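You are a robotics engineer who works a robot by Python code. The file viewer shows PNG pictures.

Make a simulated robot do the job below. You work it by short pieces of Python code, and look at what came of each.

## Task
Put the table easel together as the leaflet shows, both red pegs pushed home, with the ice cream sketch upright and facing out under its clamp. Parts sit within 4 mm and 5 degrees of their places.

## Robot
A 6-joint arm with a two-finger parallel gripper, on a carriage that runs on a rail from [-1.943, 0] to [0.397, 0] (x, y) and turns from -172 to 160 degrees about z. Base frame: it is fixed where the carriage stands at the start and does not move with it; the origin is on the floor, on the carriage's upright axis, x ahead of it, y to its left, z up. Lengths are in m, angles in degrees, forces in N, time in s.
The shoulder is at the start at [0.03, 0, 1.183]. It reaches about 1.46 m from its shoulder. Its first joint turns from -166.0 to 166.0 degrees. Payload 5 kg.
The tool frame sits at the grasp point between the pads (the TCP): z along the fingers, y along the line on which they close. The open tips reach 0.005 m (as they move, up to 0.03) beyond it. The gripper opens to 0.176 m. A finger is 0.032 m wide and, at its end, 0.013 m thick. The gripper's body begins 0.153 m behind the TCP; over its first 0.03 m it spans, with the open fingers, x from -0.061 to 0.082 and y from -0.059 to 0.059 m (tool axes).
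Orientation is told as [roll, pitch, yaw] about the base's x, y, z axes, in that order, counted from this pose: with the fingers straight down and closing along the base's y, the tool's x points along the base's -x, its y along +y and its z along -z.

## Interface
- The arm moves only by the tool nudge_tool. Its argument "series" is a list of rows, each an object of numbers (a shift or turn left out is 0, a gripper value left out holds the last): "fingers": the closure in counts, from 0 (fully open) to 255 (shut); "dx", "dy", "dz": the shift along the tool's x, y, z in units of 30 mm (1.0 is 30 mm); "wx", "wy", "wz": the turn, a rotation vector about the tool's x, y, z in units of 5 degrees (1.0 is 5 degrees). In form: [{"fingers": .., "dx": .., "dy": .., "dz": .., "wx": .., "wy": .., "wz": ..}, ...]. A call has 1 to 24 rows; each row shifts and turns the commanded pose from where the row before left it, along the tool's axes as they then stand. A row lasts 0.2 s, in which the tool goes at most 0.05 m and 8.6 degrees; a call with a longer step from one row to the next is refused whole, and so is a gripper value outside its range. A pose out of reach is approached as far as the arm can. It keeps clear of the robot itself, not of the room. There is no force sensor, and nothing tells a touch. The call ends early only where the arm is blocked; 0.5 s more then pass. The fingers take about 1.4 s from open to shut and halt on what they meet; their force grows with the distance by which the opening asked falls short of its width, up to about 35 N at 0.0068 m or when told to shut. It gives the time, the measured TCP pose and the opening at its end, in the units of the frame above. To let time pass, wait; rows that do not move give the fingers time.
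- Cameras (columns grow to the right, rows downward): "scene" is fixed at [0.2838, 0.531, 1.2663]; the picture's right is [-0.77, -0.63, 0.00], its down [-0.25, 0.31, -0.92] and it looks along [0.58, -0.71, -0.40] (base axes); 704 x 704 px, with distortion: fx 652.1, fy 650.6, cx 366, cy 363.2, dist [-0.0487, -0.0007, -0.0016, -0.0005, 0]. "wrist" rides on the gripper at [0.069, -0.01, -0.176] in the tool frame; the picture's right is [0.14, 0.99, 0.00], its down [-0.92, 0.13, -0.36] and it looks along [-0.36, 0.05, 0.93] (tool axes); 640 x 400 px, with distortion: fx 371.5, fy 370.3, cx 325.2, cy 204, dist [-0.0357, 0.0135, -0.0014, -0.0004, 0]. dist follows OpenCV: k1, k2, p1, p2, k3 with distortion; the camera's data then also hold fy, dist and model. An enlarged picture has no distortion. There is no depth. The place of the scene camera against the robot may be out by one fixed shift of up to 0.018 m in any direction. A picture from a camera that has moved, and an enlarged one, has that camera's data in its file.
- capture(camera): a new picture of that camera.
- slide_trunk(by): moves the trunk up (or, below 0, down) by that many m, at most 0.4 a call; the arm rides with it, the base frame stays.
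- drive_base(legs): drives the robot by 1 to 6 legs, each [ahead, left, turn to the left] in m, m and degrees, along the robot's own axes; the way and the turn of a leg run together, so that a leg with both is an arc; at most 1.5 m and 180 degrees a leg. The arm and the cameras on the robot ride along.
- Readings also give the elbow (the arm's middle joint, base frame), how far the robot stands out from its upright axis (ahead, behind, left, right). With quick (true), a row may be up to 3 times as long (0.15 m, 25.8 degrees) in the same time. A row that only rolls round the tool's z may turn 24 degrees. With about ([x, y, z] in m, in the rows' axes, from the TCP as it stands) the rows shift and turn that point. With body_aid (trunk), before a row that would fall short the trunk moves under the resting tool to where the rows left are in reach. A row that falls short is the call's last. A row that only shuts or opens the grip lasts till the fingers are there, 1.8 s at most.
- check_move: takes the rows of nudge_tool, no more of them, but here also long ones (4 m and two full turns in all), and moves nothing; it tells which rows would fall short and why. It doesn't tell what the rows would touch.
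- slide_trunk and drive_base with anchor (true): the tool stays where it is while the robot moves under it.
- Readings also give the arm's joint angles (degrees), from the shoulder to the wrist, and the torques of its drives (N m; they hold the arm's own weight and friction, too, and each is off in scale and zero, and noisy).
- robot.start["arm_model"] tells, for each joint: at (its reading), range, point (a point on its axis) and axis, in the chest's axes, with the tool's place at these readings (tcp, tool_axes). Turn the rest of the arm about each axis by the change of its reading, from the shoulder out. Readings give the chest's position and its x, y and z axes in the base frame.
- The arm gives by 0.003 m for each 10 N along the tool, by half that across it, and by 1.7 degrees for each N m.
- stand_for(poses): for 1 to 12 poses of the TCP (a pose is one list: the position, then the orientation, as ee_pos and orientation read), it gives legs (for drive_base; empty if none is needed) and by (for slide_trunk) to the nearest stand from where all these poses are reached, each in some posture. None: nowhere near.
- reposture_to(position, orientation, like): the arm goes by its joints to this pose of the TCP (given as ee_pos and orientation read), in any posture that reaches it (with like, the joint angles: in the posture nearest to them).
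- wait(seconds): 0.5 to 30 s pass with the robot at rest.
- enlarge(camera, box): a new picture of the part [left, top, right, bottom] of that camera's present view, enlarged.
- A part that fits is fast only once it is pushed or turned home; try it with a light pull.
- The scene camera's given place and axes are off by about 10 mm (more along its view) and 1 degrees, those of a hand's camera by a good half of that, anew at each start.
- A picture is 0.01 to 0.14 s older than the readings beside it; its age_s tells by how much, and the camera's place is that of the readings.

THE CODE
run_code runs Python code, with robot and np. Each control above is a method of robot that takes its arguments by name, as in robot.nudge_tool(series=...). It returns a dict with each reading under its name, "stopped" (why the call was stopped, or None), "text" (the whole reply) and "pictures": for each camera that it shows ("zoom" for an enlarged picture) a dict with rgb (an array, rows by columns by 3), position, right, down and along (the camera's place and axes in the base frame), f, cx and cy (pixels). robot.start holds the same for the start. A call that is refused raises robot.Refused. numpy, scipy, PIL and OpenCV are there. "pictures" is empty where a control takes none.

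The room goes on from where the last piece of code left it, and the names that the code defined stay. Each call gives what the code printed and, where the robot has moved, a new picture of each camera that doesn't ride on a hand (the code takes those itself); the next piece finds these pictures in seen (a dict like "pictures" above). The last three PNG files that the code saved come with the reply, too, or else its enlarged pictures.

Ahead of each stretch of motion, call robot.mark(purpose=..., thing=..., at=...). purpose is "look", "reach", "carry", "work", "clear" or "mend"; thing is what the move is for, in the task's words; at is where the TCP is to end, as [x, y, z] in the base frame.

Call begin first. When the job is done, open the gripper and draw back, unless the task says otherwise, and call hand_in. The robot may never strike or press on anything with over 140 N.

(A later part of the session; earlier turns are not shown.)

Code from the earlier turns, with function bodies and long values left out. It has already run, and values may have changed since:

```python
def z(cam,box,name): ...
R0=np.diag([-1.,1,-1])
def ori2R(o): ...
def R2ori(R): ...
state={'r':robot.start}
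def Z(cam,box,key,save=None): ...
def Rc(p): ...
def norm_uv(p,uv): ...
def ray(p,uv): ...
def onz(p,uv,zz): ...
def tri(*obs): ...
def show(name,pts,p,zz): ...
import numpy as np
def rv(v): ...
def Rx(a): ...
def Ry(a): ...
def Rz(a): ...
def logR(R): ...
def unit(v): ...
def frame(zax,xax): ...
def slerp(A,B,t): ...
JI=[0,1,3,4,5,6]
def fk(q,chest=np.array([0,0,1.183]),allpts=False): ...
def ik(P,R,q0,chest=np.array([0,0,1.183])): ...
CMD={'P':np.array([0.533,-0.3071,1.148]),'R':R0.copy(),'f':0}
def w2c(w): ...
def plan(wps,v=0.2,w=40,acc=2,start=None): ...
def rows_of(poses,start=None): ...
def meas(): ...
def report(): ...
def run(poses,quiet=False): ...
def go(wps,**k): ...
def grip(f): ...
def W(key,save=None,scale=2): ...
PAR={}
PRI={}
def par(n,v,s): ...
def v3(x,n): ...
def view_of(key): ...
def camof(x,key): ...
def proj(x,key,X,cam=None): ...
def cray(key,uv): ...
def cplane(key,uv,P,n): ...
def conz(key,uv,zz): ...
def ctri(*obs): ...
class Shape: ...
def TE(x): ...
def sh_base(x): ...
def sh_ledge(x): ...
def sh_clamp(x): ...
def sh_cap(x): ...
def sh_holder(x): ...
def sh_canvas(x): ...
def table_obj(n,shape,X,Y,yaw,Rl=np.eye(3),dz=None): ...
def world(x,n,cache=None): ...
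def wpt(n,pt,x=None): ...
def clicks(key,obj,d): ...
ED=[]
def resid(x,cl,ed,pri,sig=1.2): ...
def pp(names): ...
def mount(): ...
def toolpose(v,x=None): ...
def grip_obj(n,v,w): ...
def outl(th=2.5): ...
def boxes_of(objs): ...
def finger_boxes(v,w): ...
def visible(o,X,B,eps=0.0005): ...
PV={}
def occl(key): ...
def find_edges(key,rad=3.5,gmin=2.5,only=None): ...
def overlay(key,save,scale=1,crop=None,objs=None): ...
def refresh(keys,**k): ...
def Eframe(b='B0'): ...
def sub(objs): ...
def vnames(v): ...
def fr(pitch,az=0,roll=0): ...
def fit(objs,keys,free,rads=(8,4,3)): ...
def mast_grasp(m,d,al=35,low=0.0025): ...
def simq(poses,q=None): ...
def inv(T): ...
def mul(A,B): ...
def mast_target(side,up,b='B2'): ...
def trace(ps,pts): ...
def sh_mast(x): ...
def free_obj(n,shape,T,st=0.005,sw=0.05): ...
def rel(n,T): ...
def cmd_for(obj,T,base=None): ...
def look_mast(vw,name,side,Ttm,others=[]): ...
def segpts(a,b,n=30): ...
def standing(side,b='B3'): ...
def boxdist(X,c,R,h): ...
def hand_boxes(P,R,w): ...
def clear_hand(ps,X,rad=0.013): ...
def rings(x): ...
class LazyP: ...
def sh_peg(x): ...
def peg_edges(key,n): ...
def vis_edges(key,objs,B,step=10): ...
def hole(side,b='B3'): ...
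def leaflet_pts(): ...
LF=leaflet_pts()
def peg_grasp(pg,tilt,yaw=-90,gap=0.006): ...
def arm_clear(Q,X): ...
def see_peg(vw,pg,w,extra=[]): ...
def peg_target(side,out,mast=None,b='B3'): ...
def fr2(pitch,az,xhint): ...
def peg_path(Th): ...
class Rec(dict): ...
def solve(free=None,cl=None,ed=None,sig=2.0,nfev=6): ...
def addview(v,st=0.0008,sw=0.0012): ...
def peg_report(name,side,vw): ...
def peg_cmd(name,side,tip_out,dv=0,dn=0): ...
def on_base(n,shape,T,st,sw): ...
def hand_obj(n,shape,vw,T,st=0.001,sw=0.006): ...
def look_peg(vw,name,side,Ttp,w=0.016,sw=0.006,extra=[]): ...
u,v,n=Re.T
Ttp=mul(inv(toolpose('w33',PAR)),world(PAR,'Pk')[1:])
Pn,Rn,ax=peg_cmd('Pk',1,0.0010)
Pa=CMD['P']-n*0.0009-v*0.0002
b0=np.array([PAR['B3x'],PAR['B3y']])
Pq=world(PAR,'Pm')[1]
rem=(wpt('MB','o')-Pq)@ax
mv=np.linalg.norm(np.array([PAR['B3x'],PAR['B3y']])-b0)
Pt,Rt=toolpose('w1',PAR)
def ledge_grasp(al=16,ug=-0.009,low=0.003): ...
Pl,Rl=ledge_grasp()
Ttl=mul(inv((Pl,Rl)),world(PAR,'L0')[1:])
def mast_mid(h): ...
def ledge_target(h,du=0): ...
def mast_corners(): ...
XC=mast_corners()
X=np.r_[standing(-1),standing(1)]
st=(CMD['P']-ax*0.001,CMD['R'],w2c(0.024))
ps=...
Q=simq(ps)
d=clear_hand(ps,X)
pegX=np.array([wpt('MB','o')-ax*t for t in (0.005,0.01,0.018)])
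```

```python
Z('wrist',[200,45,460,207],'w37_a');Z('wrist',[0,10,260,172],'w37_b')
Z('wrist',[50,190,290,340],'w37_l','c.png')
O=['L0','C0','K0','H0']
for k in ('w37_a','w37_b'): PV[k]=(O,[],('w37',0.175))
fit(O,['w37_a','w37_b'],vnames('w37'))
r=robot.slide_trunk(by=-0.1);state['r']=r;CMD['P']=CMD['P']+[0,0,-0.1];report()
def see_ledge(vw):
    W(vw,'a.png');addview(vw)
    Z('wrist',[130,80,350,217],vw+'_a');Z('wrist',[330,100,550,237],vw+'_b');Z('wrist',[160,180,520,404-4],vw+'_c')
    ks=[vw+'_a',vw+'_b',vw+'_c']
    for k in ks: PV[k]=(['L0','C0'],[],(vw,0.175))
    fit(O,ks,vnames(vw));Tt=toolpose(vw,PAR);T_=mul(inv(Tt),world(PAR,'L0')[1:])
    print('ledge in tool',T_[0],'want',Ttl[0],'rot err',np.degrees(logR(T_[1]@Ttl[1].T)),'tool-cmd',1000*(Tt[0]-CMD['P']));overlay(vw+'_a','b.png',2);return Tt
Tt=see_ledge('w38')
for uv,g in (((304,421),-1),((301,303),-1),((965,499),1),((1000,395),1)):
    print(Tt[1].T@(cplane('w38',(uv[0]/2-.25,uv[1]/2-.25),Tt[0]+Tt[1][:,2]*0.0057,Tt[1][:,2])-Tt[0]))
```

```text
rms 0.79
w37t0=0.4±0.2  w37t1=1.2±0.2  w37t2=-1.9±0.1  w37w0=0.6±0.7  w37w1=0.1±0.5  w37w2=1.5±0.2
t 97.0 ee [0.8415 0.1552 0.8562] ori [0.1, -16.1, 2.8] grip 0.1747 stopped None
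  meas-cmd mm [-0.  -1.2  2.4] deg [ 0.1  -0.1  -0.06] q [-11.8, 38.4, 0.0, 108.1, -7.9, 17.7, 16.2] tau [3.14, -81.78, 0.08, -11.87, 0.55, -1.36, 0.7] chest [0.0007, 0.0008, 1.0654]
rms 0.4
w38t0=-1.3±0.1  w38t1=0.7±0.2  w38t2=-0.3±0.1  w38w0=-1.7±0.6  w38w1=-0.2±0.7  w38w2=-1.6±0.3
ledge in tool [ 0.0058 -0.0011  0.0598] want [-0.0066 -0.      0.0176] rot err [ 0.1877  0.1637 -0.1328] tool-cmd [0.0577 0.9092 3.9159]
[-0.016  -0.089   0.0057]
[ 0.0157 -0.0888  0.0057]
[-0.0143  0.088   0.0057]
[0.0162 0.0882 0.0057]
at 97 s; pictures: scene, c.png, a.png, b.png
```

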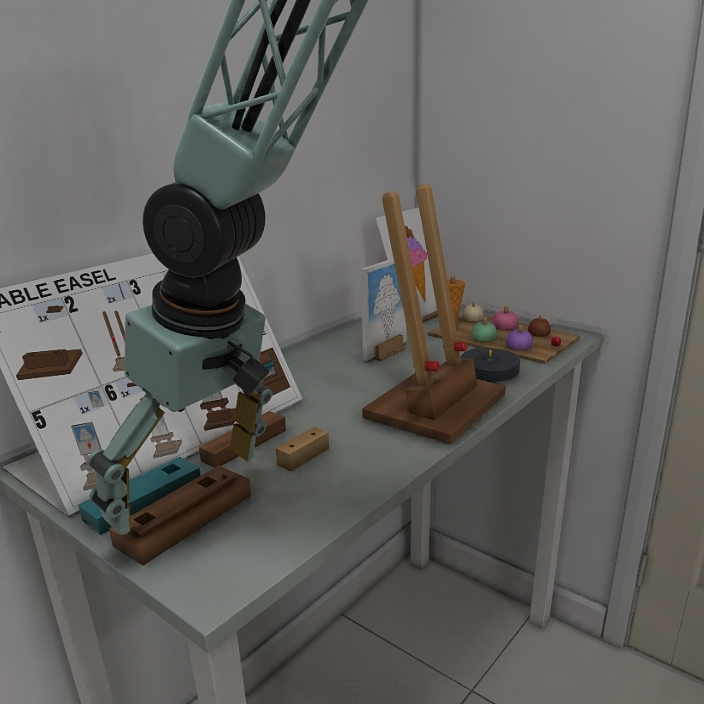

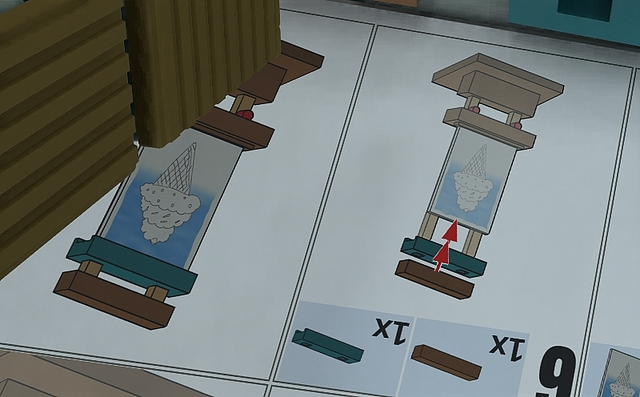

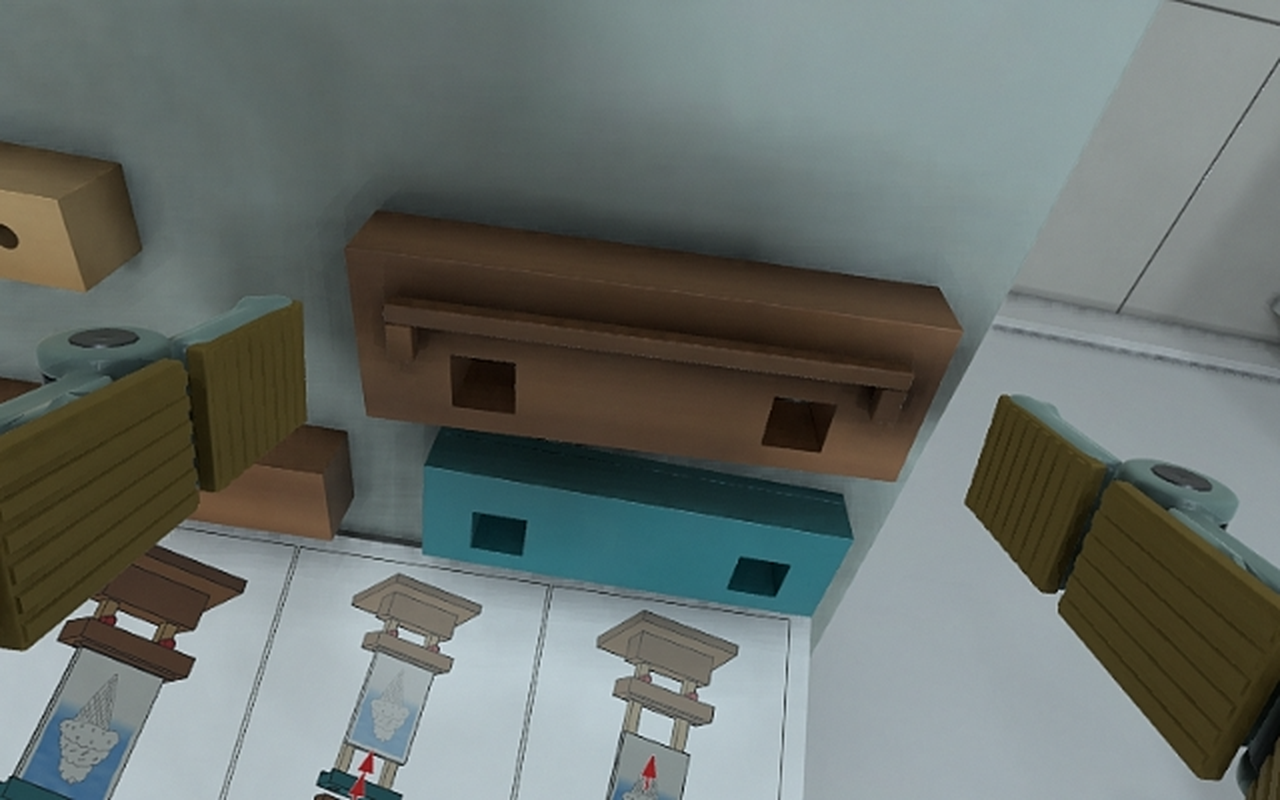

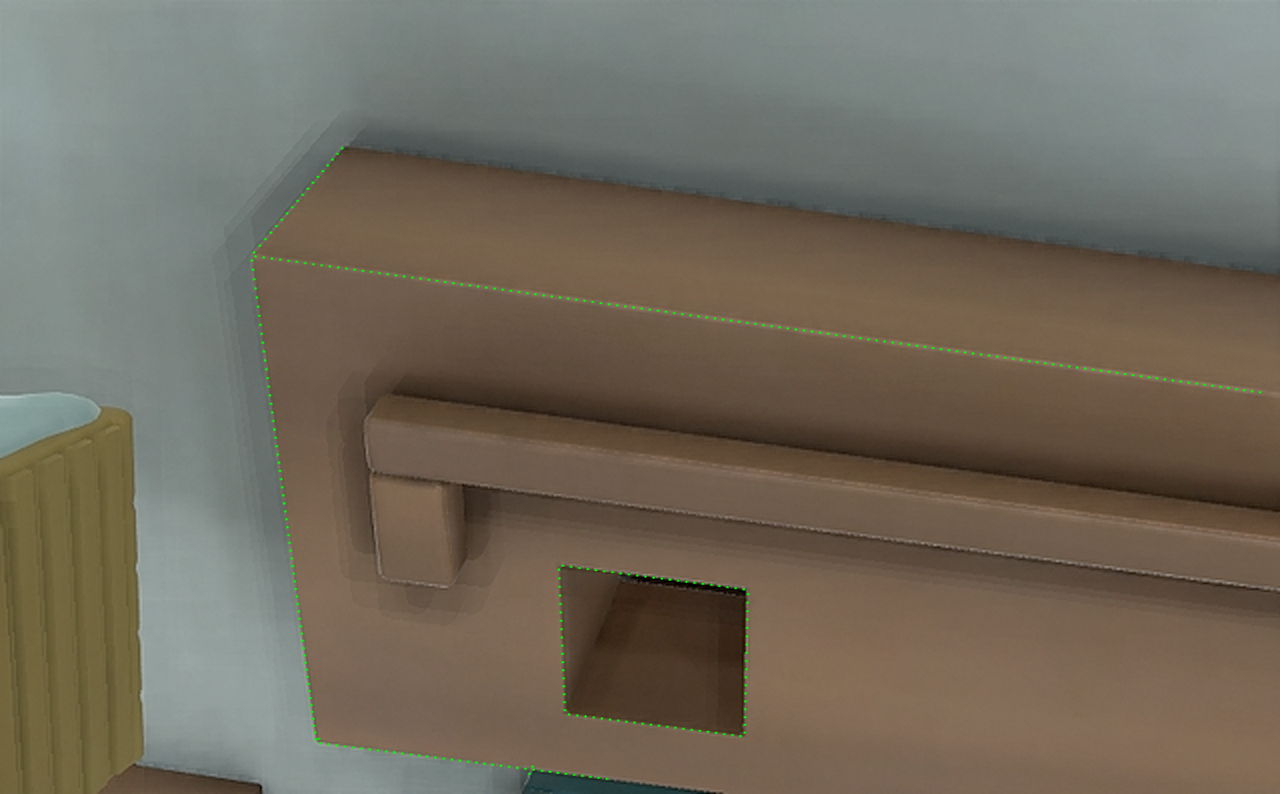

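```python
CMD['P']=CMD['P']+[0,0,0.003]
err=Tt[0]-CMD['P'];print(err)
Pgo=Pl-err+Rl[:,1]*0.0003
r=go([dict(P=Pgo+[0,0,0.028],r=0.004),dict(P=Pgo)],v=0.045,acc=1)
Tt=see_ledge('w39')
Z('scene',[80,420,280,590],'s39_a','c.png');
```

```text
[0.0001 0.0009 0.0009]
t 98.5 ee [0.8417 0.1549 0.8123] ori [0.1, -16.1, 2.8] grip 0.1747 stopped None
  meas-cmd mm [ 0.3 -0.9 -0.5] deg [ 0.1  -0.1  -0.06] q [-11.7, 41.5, 0.0, 109.0, -10.1, 13.9, 18.4] tau [4.02, -85.05, 1.46, -11.03, 0.48, -1.36, 0.93] chest [0.0007, 0.0008, 1.0652]
rms 0.51
w39t0=0.2±0.1  w39t1=1.3±0.2  w39t2=-0.4±0.1  w39w0=-0.6±0.5  w39w1=0.6±0.7  w39w2=2.4±0.3
ledge in tool [-0.0076 -0.0004  0.0169] want [-0.0066 -0.      0.0176] rot err [ 0.1405  0.0754 -0.1188] tool-cmd [-0.7278  0.9447 -0.0914]
at 99 s; pictures: scene, a.png, b.png, c.png
```

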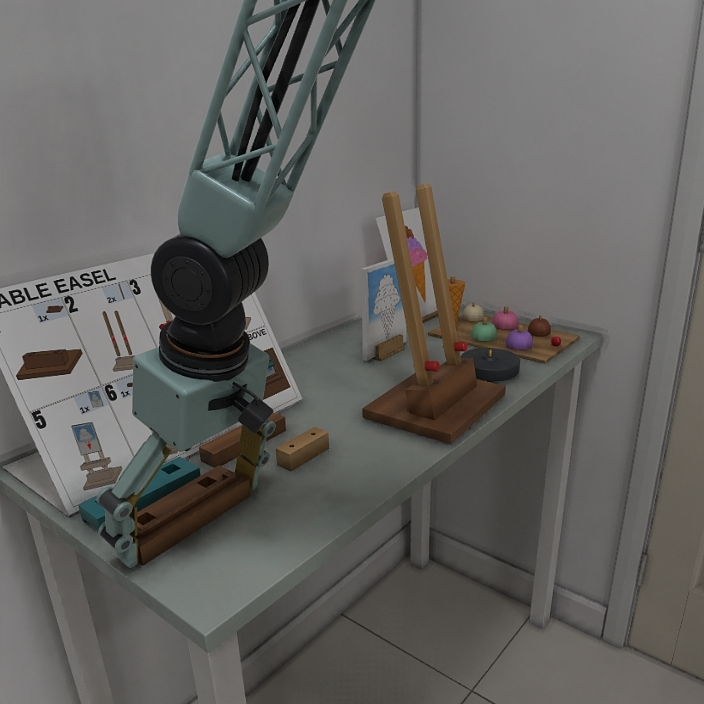

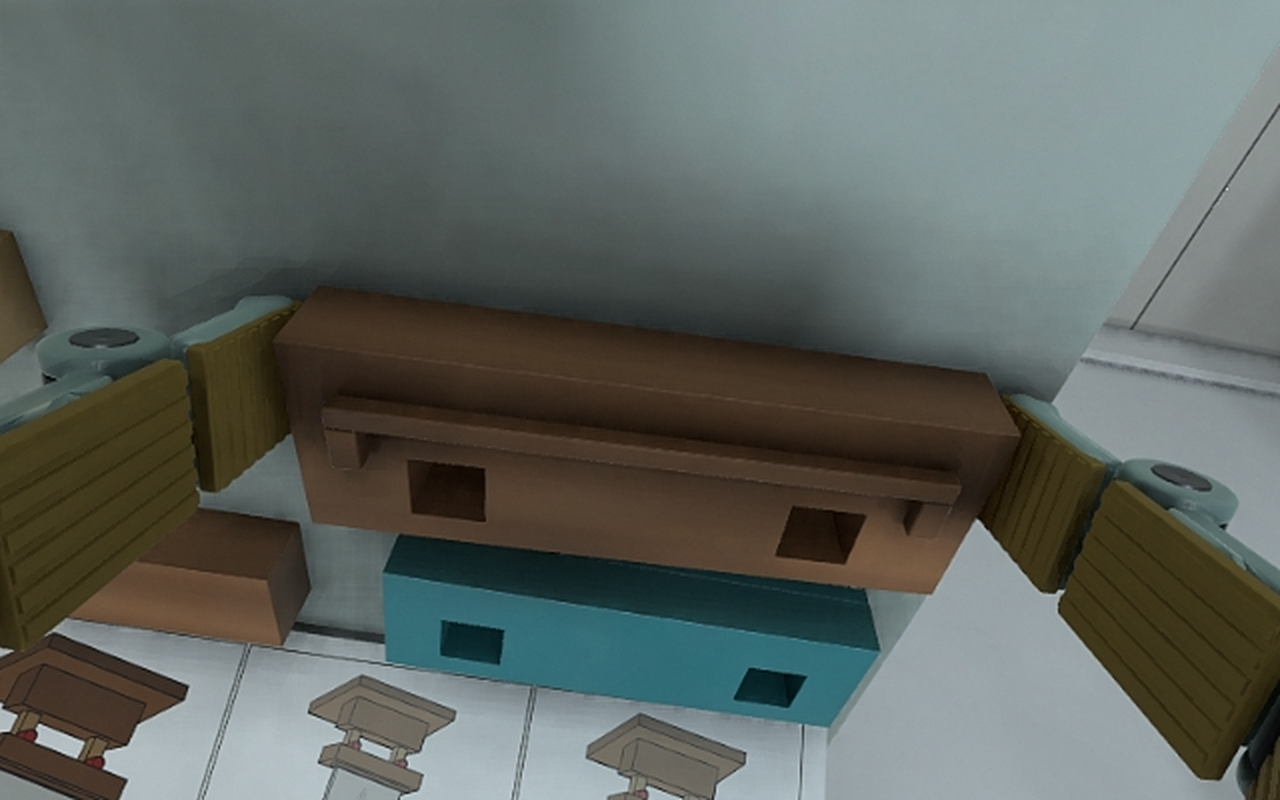

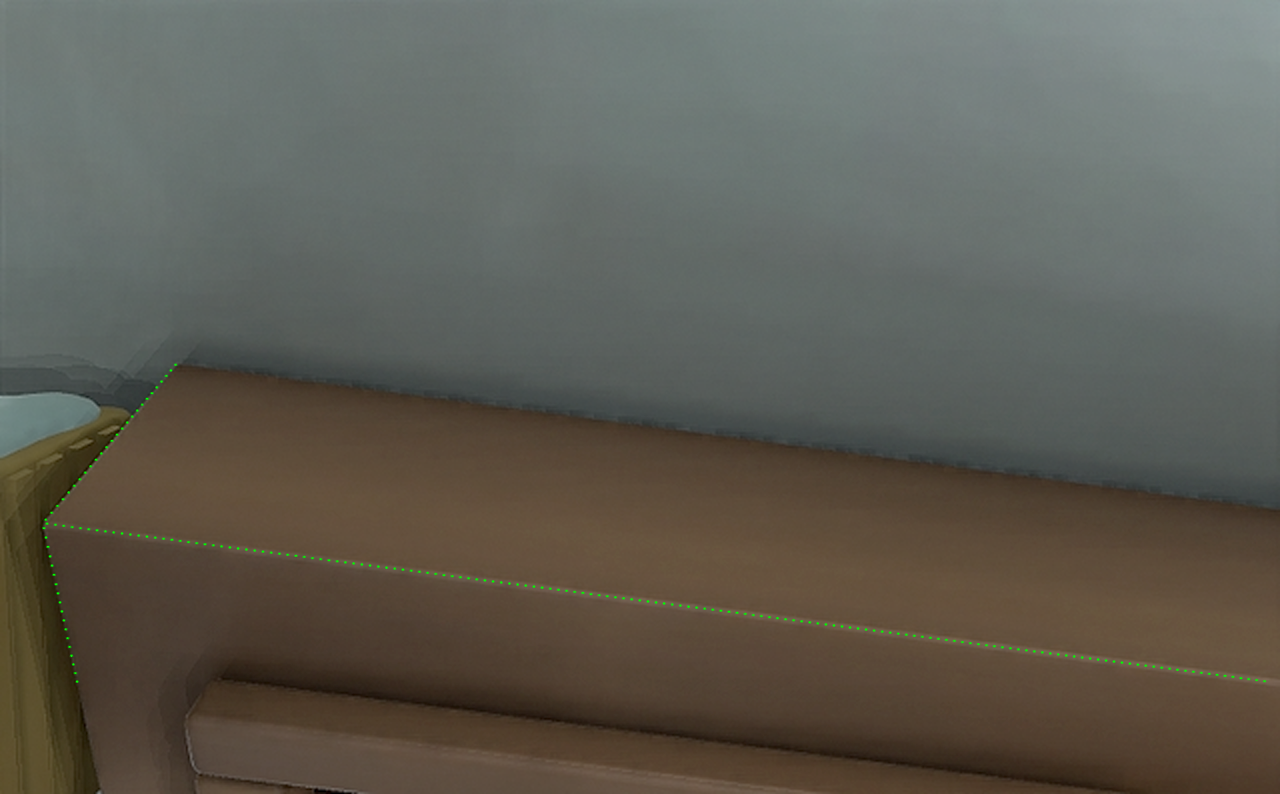

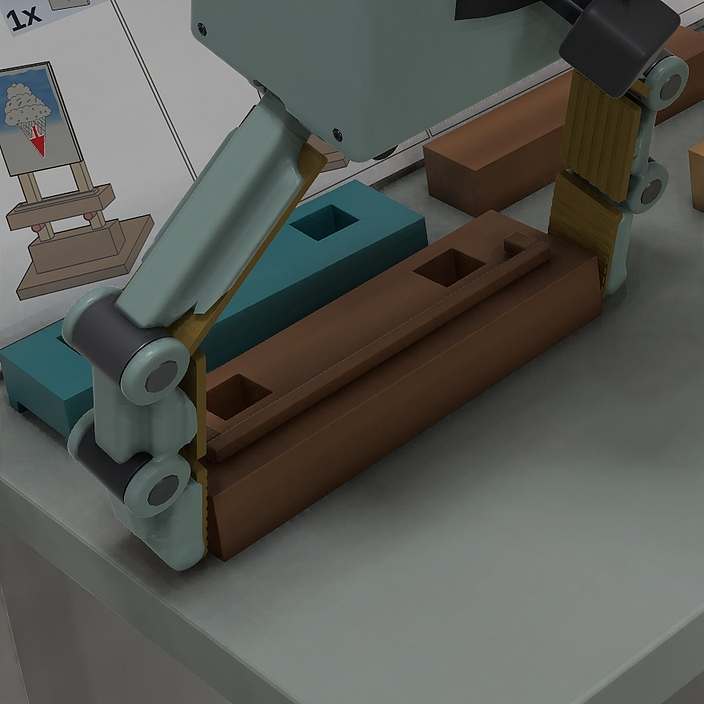

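```python
r=grip(255)
T_=mul(inv(Tt),world(PAR,'L0')[1:]);Ttl=(T_[0]*[1,0,1],frame(T_[1][:,2]*[1,0,1],T_[1][:,0]*[1,0,1]))
def obj_clear(ps,T,c,h,X):
    d=[]
    for P,R,f in ps:
        Po,Ro=mul((P,R),T);d.append(boxdist(X,Po+Ro@np.array(c),Ro,np.array(h)))
    print('object clearance',np.round(d,3));return d
Th=mul(ledge_target(0.306),inv(Ttl));nn=ledge_target(0.3)[1][:,2]
ps=plan([dict(P=CMD['P']+[-0.004,-0.005,0.1],r=0.07,v=0.16),dict(P=Th[0]+nn*0.04+[0,0.24,0],R=slerp(CMD['R'],Th[1],0.85),r=0.08),dict(P=Th[0]+nn*0.035,R=Th[1],r=0.03),dict(P=Th[0],v=0.08)],v=0.22,w=30)
ps=[(P,R,255) for P,R,f in ps]
Q=simq(ps);d1=clear_hand([(P,R,w2c(0.17)) for P,R,f in ps],XC,0);d2=obj_clear(ps,Ttl,[0,0,0.015],[0.029,0.085,0.015],XC);clear_hand([(P,R,w2c(0.17)) for P,R,f in ps],LF,0)
def look_part(vw,name,shape,T,w,wboxes,sboxes,sw=0.01,st=0.001,others=[],rads=(10,6,4,3),base=False):
    sv='s'+vw[1:];W(vw,'c.png');addview(vw);hand_obj(name,shape,vw,T,st=st,sw=sw);ks=[]
    for i,b in enumerate(wboxes): Z('wrist',b,f'{vw}_{i}');ks.append(f'{vw}_{i}')
    for i,b in enumerate(sboxes): Z('scene',b,f'{sv}_{i}');ks.append(f'{sv}_{i}')
    ob=['B3','MA','MB',name]
    for k in ks: PV[k]=(ob+[o for o in others],[],(vw,w))
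    old=[PAR[k] for k in ('B3x','B3y','B3a')]
    for rad in rads:
        refresh(ks,rad=rad);e=solve(vnames(vw)+vnames(name)+vnames('MA')+vnames('MB')+['B3x','B3y','B3a']+[q for o in others for q in vnames(o)],cl=[],ed=[e for e in ED if e[0] in ks])
    print('rms',round(e,2),'base moved',np.round(1000*(np.array([PAR[k] for k in ('B3x','B3y','B3a')])-old),2));pp(vnames(vw)+vnames(name))
    rel('MA',mast_target(-1,0,'B3'));rel('MB',mast_target(1,0,'B3'))
    overlay(vw+'_0','a.png',2);overlay(sv+'_0','b.png',2)
def masts_in(name,uo,hz=0):
    P,R=world(PAR,name)[1:]
    for m,g in (('MA',-1),('MB',1)):
        Pm_,Rm_=world(PAR,m)[1:];c=P+R@np.array([uo,g*PAR['hs'],hz]);l=Rm_.T@(c-Pm_)
        print(m,'hole off mast axis (u,v) mm',np.round(1000*l[:2],2),'height over block',round(1000*(l[2]-0.04),1),'deg',np.round(np.degrees(logR(frame(Rm_[:,2],Eframe('B3')[1][:,0]).T@R)),2))
if min(d1)>0.015 and min(d2[:-3])>0.018 and r['grip_width']>0.165:
    robot.mark(purpose='carry',thing='ledge',at=mul(ledge_target(0.038),inv(Ttl))[0].tolist())
    r=run(ps)
    look_part('w40','La',sh_ledge,Ttl,0.17,[[130,60,530,310],[130,130,330,270],[330,150,530,290],[180,0,480,180]],[[340,120,480,260],[350,320,520,460],[370,220,490,340]])
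    masts_in('La',PAR['lu'])
```

```text
t 99.6 ee [0.8419 0.1538 0.8127] ori [0.1, -16.1, 2.8] grip 0.1699 stopped None
  meas-cmd mm [ 0.5 -2.  -0.1] deg [ 0.1  -0.1  -0.06] q [-11.7, 41.5, 0.0, 109.0, -9.7, 13.9, 18.0] tau [2.99, -84.41, 0.01, -10.81, 0.28, -1.18, 1.13] chest [0.0006, 0.0008, 1.0652]
21 rows; end q [ 21.  29.   0.  78.   2.  70. -26.] min [-12.  24.   0.  75. -10.  15. -26.] max [ 21.  41.   0. 109.   2.  73.  18.] max step [3. 2. 0. 4. 2. 6. 3.]
hand clearance 0.038 at row 20
object clearance [0.309 0.307 0.303 0.293 0.277 0.255 0.231 0.207 0.183 0.16  0.137 0.113 0.088 0.065 0.056 0.054 0.053 0.048 0.031 0.021 0.016]
hand clearance 0.108 at row 0
t 104.4 ee [ 0.8209 -0.2893  1.1762] ori [0.2, -3.2, 4.8] grip 0.1699 stopped None
  meas-cmd mm [ 2.8 -1.6 -2.6] deg [0.17 0.22 0.03] q [20.7, 29.9, 0.0, 77.2, 1.6, 70.2, -25.9] tau [4.63, -81.44, -2.09, -19.95, 0.71, -0.68, 0.9] chest [0.0007, 0.0007, 1.0652]
rms 0.51 base moved [ 0.2   0.19 -3.49]
w40t0=0.9±0.3  w40t1=1.4±0.3  w40t2=1.2±0.1  w40w0=-0.7±0.5  w40w1=0.4±0.8  w40w2=1.0±0.8  Lat0=0.3±0.0  Lat1=0.0±0.0  Lat2=-0.6±0.0  Law0=-4.4±0.8  Law1=5.6±0.9  Law2=0.3±0.7
MA offset mm (u,v,n) [ -0.14  -0.14 -39.99] deg [ 0.07  0.74 -0.92]
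MB offset mm (u,v,n) [ -0.35   0.07 -38.57] deg [-0.11  0.72 -1.45]
MA hole off mast axis (u,v) mm [1.52 0.06] height over block 305.4 deg [-0.08  0.57  0.23]
MB hole off mast axis (u,v) mm [ 1.5  -1.21] height over block 304.0 deg [0.1  0.59 0.23]
at 104 s; pictures: scene, c.png, a.png, b.png
```

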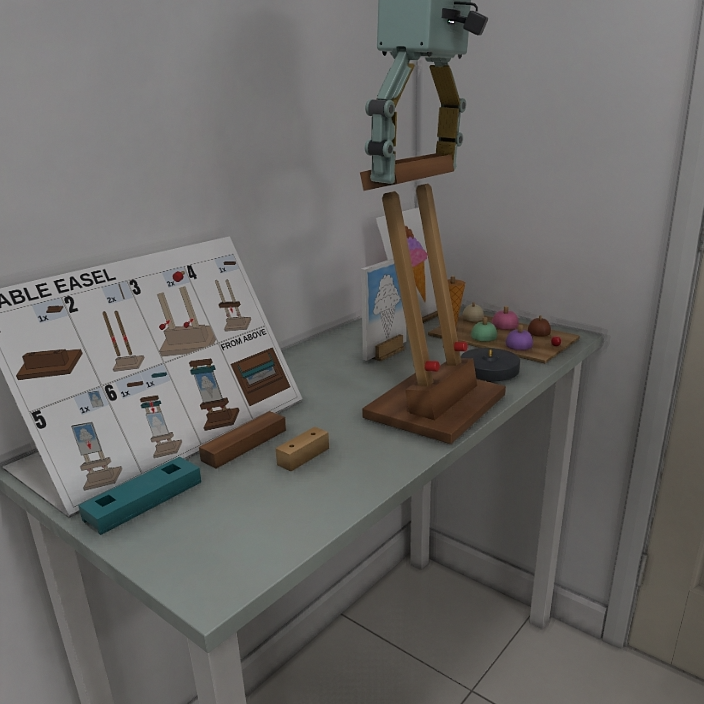

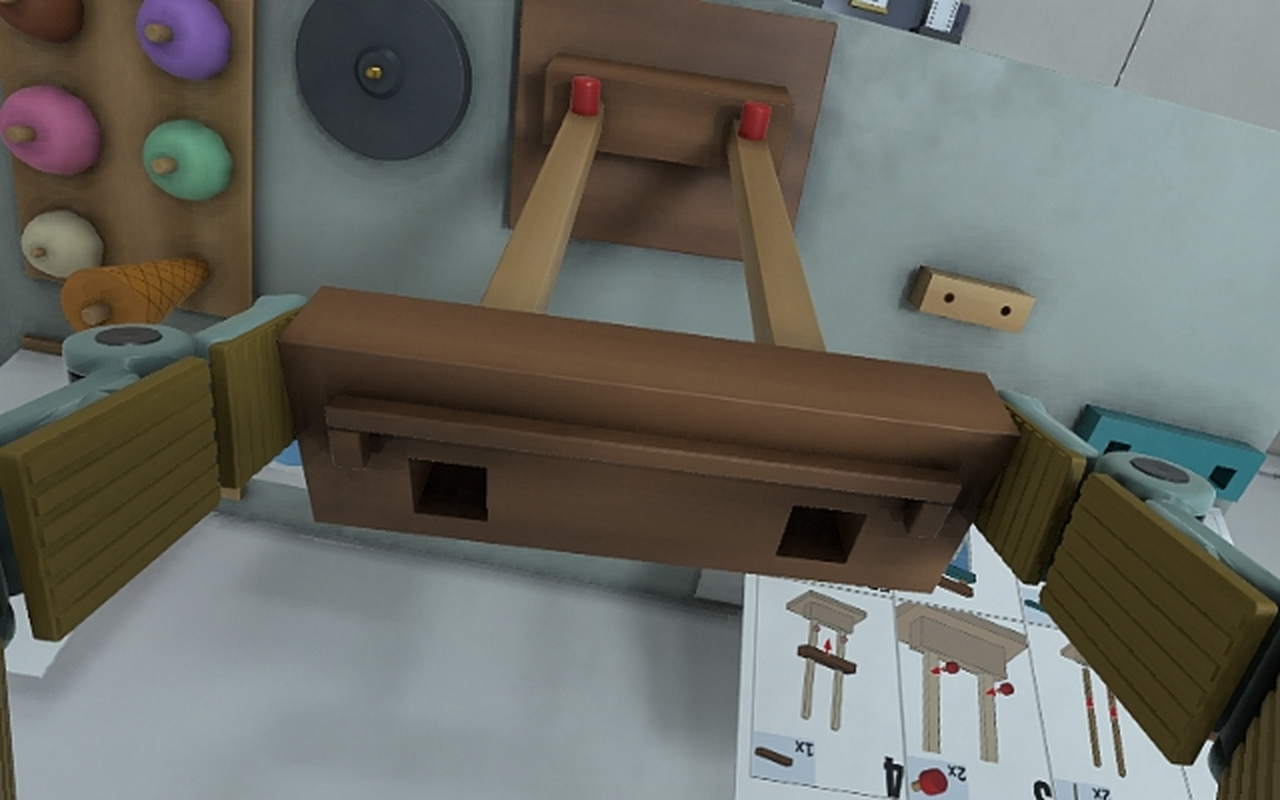

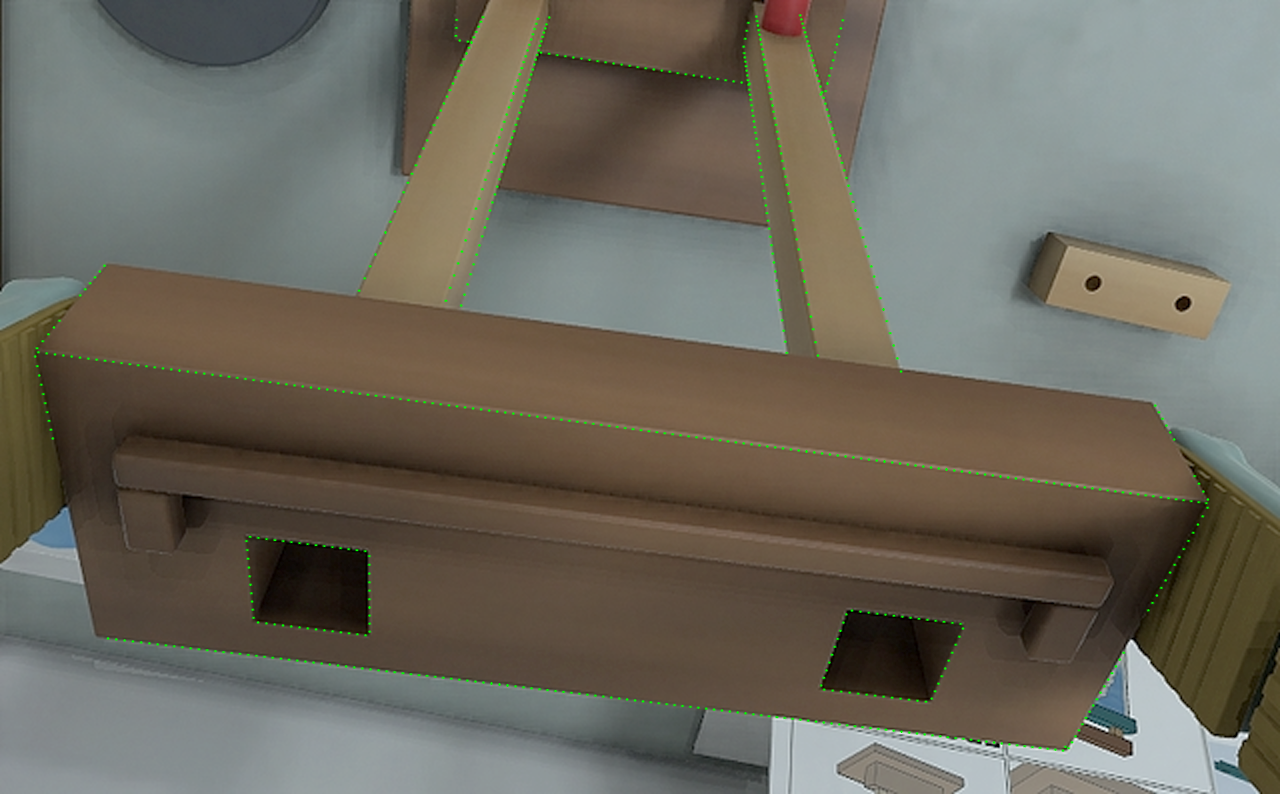

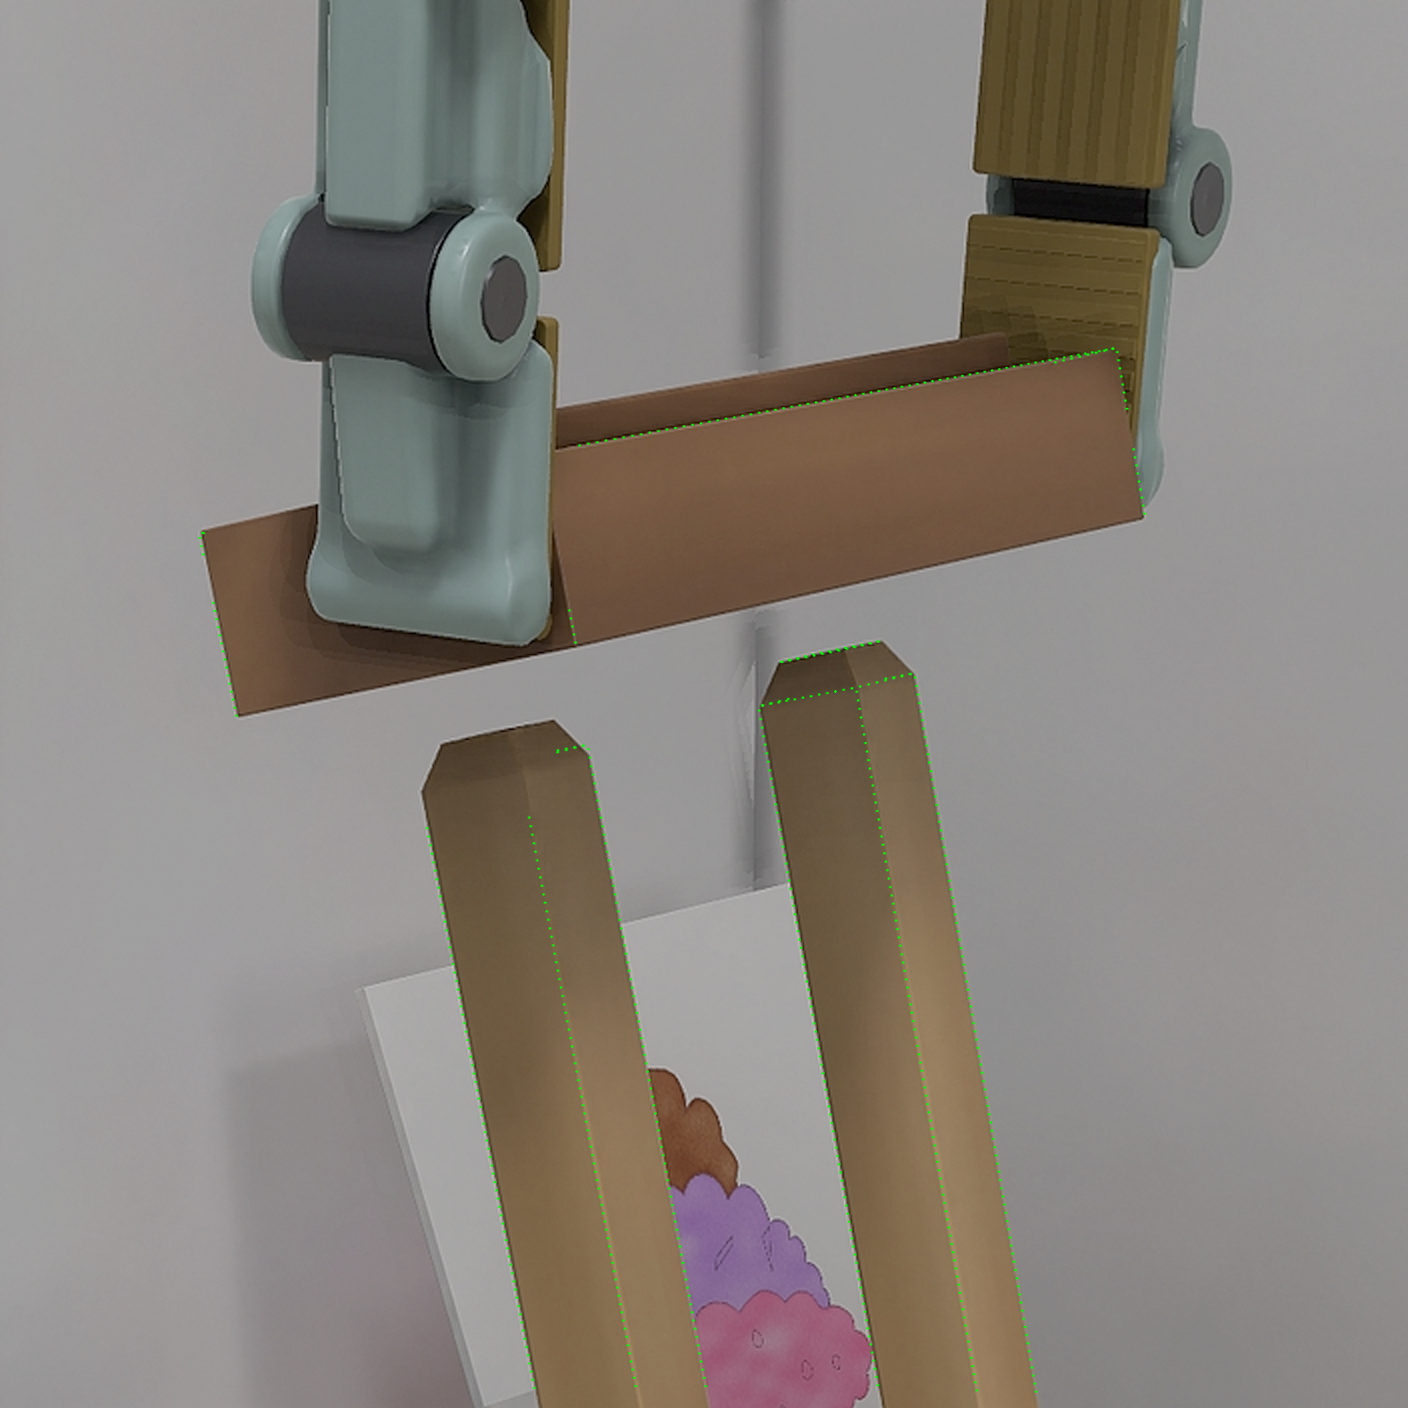

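```python
for m in ('MA','MB'): PRI[m+'t2']=(0,0.00003);PAR[m+'t2']=0
A=cmd_for('La',ledge_target(0.299,du=-0.0005));B=cmd_for('La',ledge_target(0.245,du=-0.0007))
r=go([dict(P=A[0],R=A[1],r=0.002,v=0.03),dict(P=A[0]+(B[0]-A[0])*0.25,v=0.03,r=0.002),dict(P=B[0],v=0.06)],acc=1)
Ttl=mul(inv(toolpose('w40',PAR)),world(PAR,'La')[1:])
look_part('w41','Lb',sh_ledge,Ttl,0.17,[[130,60,530,310],[130,170,330,310],[330,190,530,330],[180,0,480,180]],[[340,150,480,290],[350,320,520,460],[370,220,490,340]],rads=(7,5,3))
masts_in('Lb',PAR['lu'])
```

```text
t 106.5 ee [ 0.8032 -0.2903  1.1189] ori [0.0, -3.7, 4.8] grip 0.1699 stopped None
  meas-cmd mm [ 0.7 -2.1 -1.2] deg [0.02 0.29 0.24] q [21.2, 29.6, 0.0, 85.1, 1.9, 62.0, -26.8] tau [3.06, -79.3, 0.95, -18.22, 0.74, -0.87, 1.05] chest [0.0006, 0.0008, 1.0652]
rms 0.78 base moved [-0.04 -0.01 -0.67]
w41t0=0.7±0.2  w41t1=-1.2±0.3  w41t2=0.6±0.1  w41w0=1.1±0.4  w41w1=0.5±0.8  w41w2=2.6±0.6  Lbt0=-0.0±0.0  Lbt1=0.0±0.0  Lbt2=-0.1±0.0  Lbw0=2.8±0.8  Lbw1=1.8±1.0  Lbw2=1.4±0.7
MA offset mm (u,v,n) [  0.09  -0.06 -40.03] deg [ 0.04  0.44 -0.39]
MB offset mm (u,v,n) [ -0.41   0.07 -39.99] deg [ 0.01  0.48 -1.16]
MA hole off mast axis (u,v) mm [-0.48  0.32] height over block 244.0 deg [0.08 0.4  0.26]
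MB hole off mast axis (u,v) mm [-0.6   0.06] height over block 244.2 deg [0.1  0.36 0.26]
at 106 s; pictures: scene, c.png, a.png, b.png
```

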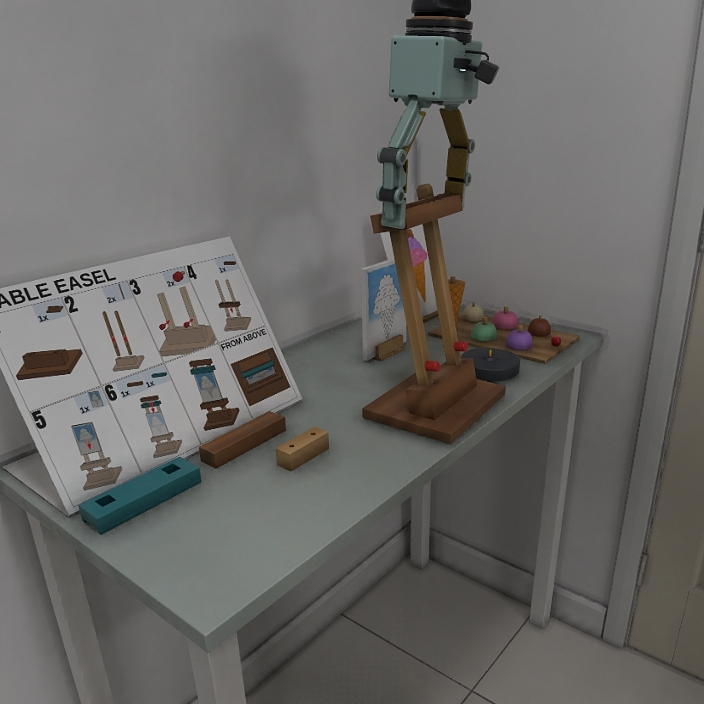

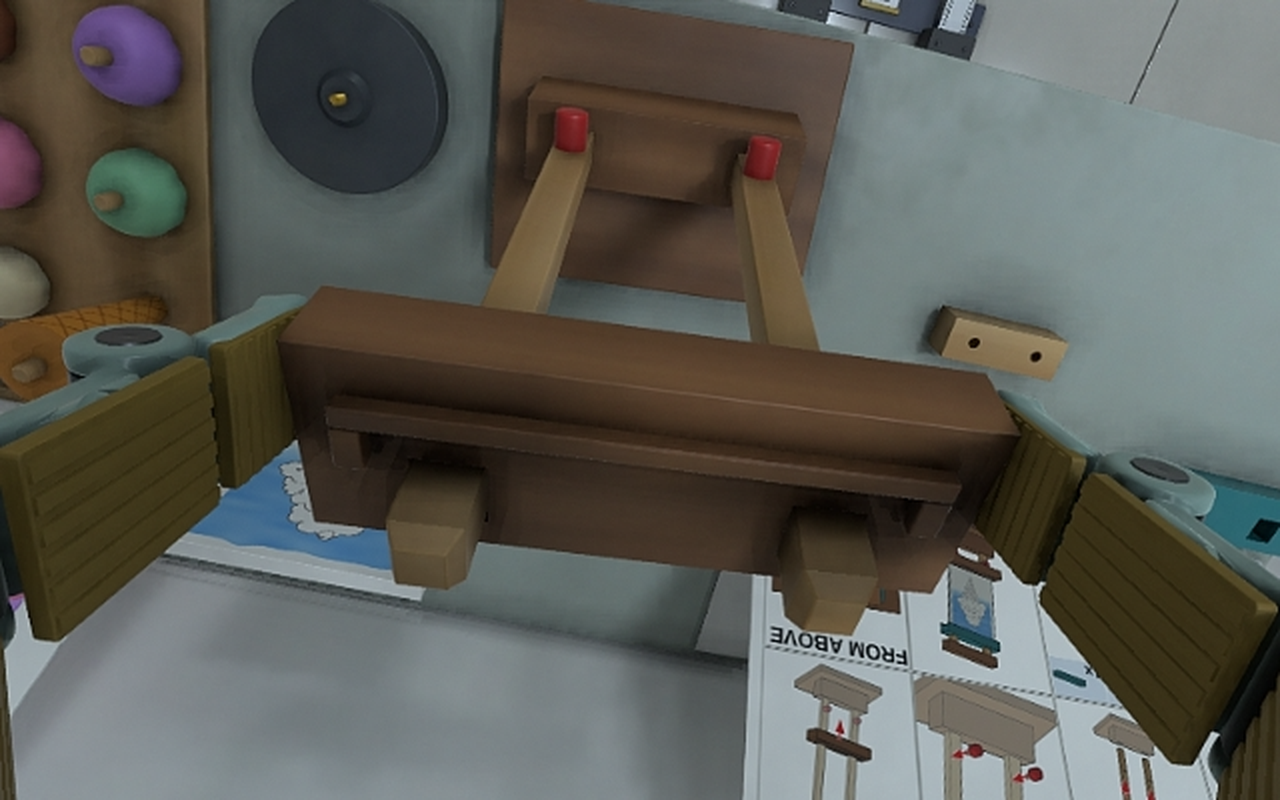

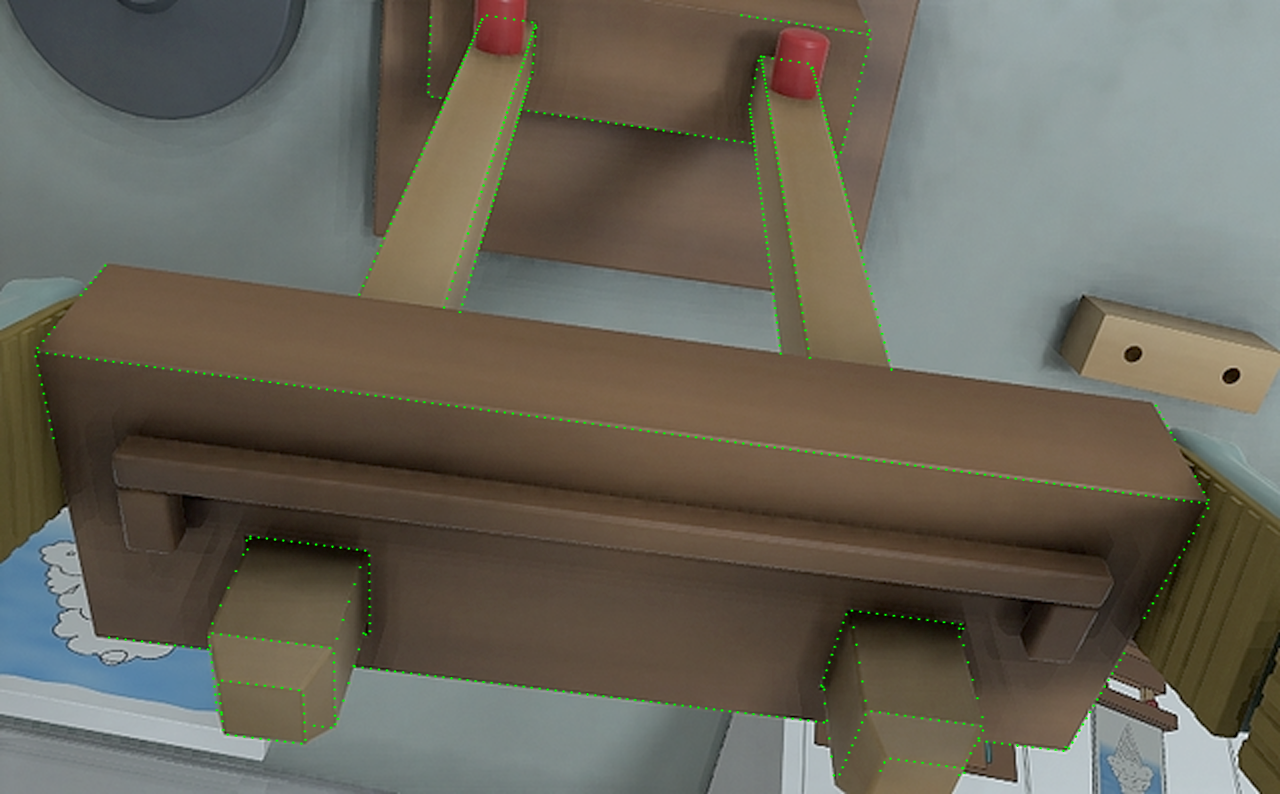

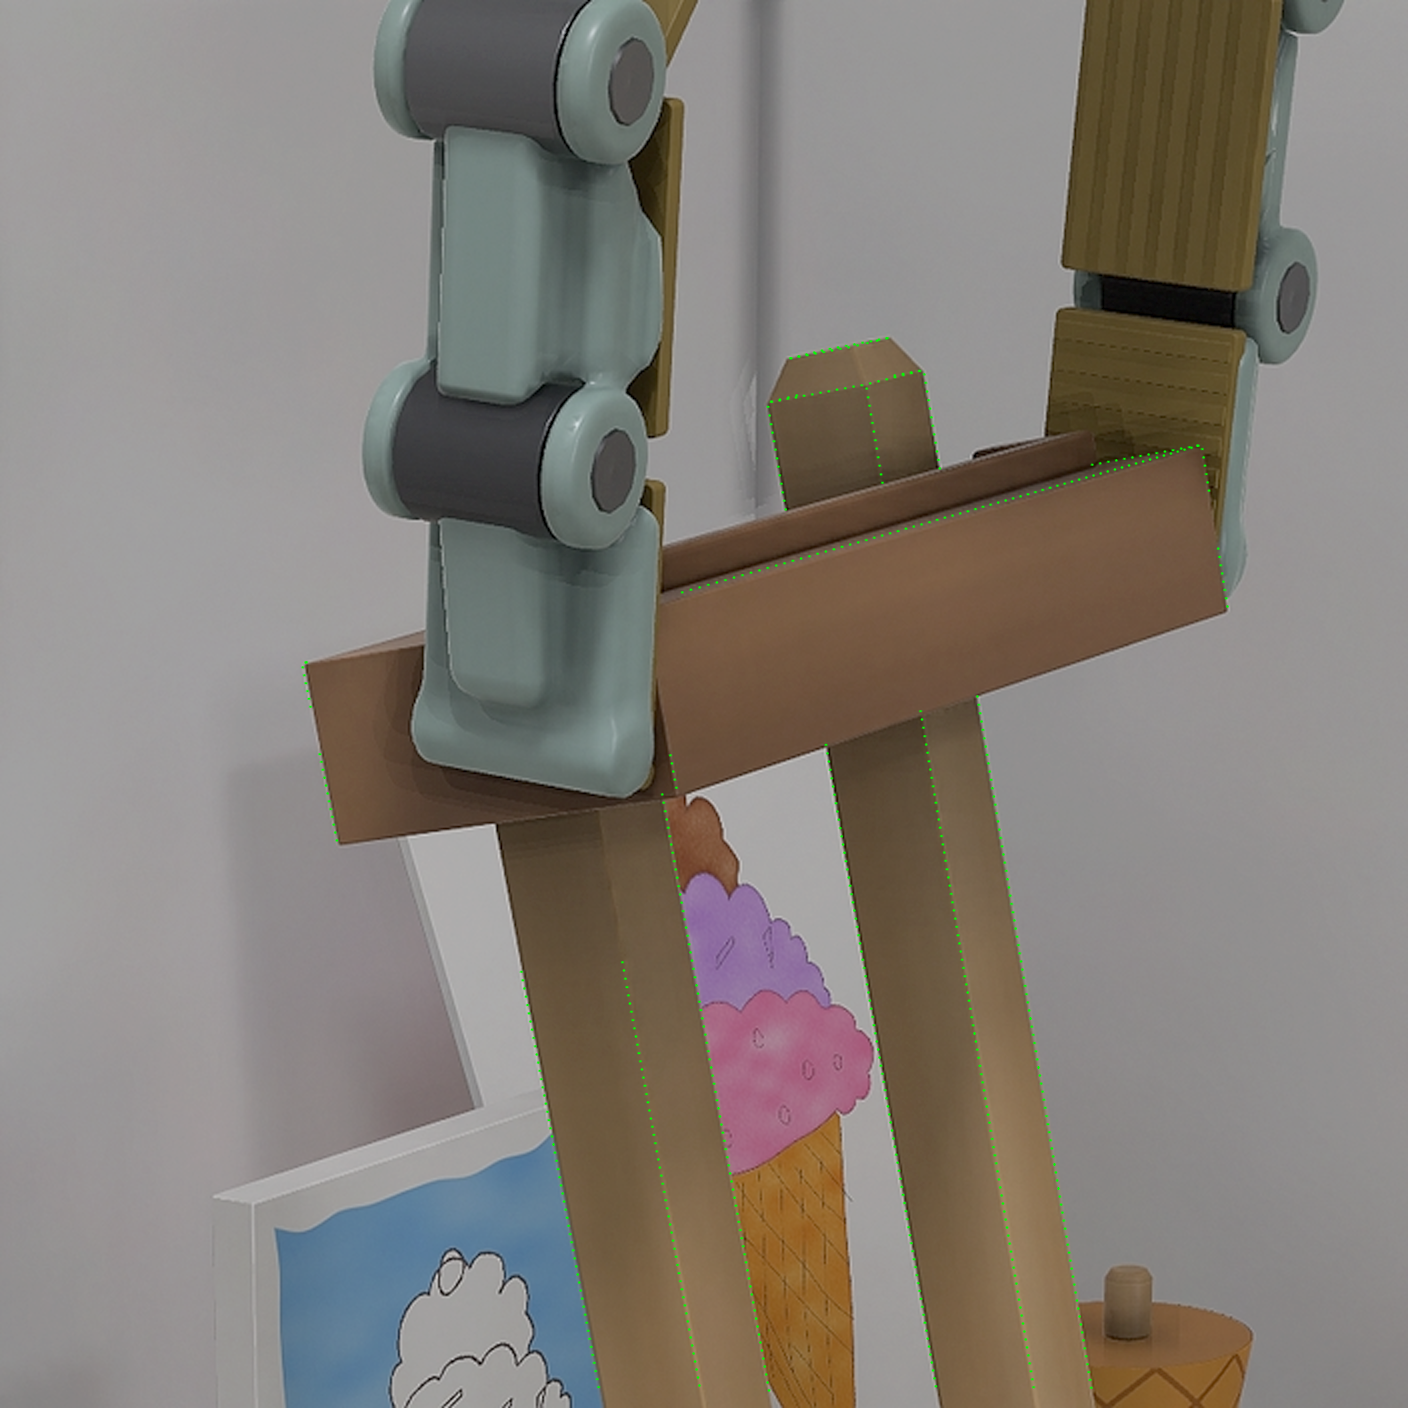

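```python
B=cmd_for('Lb',ledge_target(0.058,du=0.0))
r=go([dict(P=B[0],R=slerp(CMD['R'],B[1],0.6))],v=0.09)
look_part('w42','Lc',sh_ledge,Ttl,0.17,[[130,60,530,310],[130,170,330,310],[330,190,530,330],[160,20,520,200]],[[360,280,500,420],[350,320,520,460],[360,170,480,290]],rads=(7,5,3))
masts_in('Lc',PAR['lu'])
```

```text
t 109.5 ee [ 0.7644 -0.2942  0.9383] ori [-0.1, -4.3, 4.3] grip 0.1699 stopped None
  meas-cmd mm [ 1.3 -2.8  0.2] deg [ 0.04 -0.08 -0.12] q [22.6, 34.6, 0.0, 100.8, 3.0, 40.8, -29.1] tau [2.82, -81.85, -0.22, -14.91, 0.56, -0.84, 0.89] chest [0.0006, 0.0008, 1.0652]
rms 0.63 base moved [0.05 0.04 1.13]
w42t0=-1.1±0.2  w42t1=0.8±0.2  w42t2=0.7±0.1  w42w0=-2.1±0.7  w42w1=0.3±0.8  w42w2=-0.5±0.6  Lct0=0.0±0.0  Lct1=-0.0±0.0  Lct2=-0.1±0.0  Lcw0=1.7±0.8  Lcw1=-1.2±0.9  Lcw2=0.4±0.7
MA offset mm (u,v,n) [ -0.23   0.1  -40.  ] deg [ 0.02  0.55 -0.11]
MB offset mm (u,v,n) [ -0.6    0.5  -40.05] deg [ 0.09  0.74 -0.4 ]
MA hole off mast axis (u,v) mm [-0.25 -0.14] height over block 58.6 deg [ 0.02 -0.59 -0.25]
MB hole off mast axis (u,v) mm [ 0.21 -0.41] height over block 58.7 deg [-0.06 -0.79 -0.25]
at 109 s; pictures: scene, c.png, a.png, b.png
```

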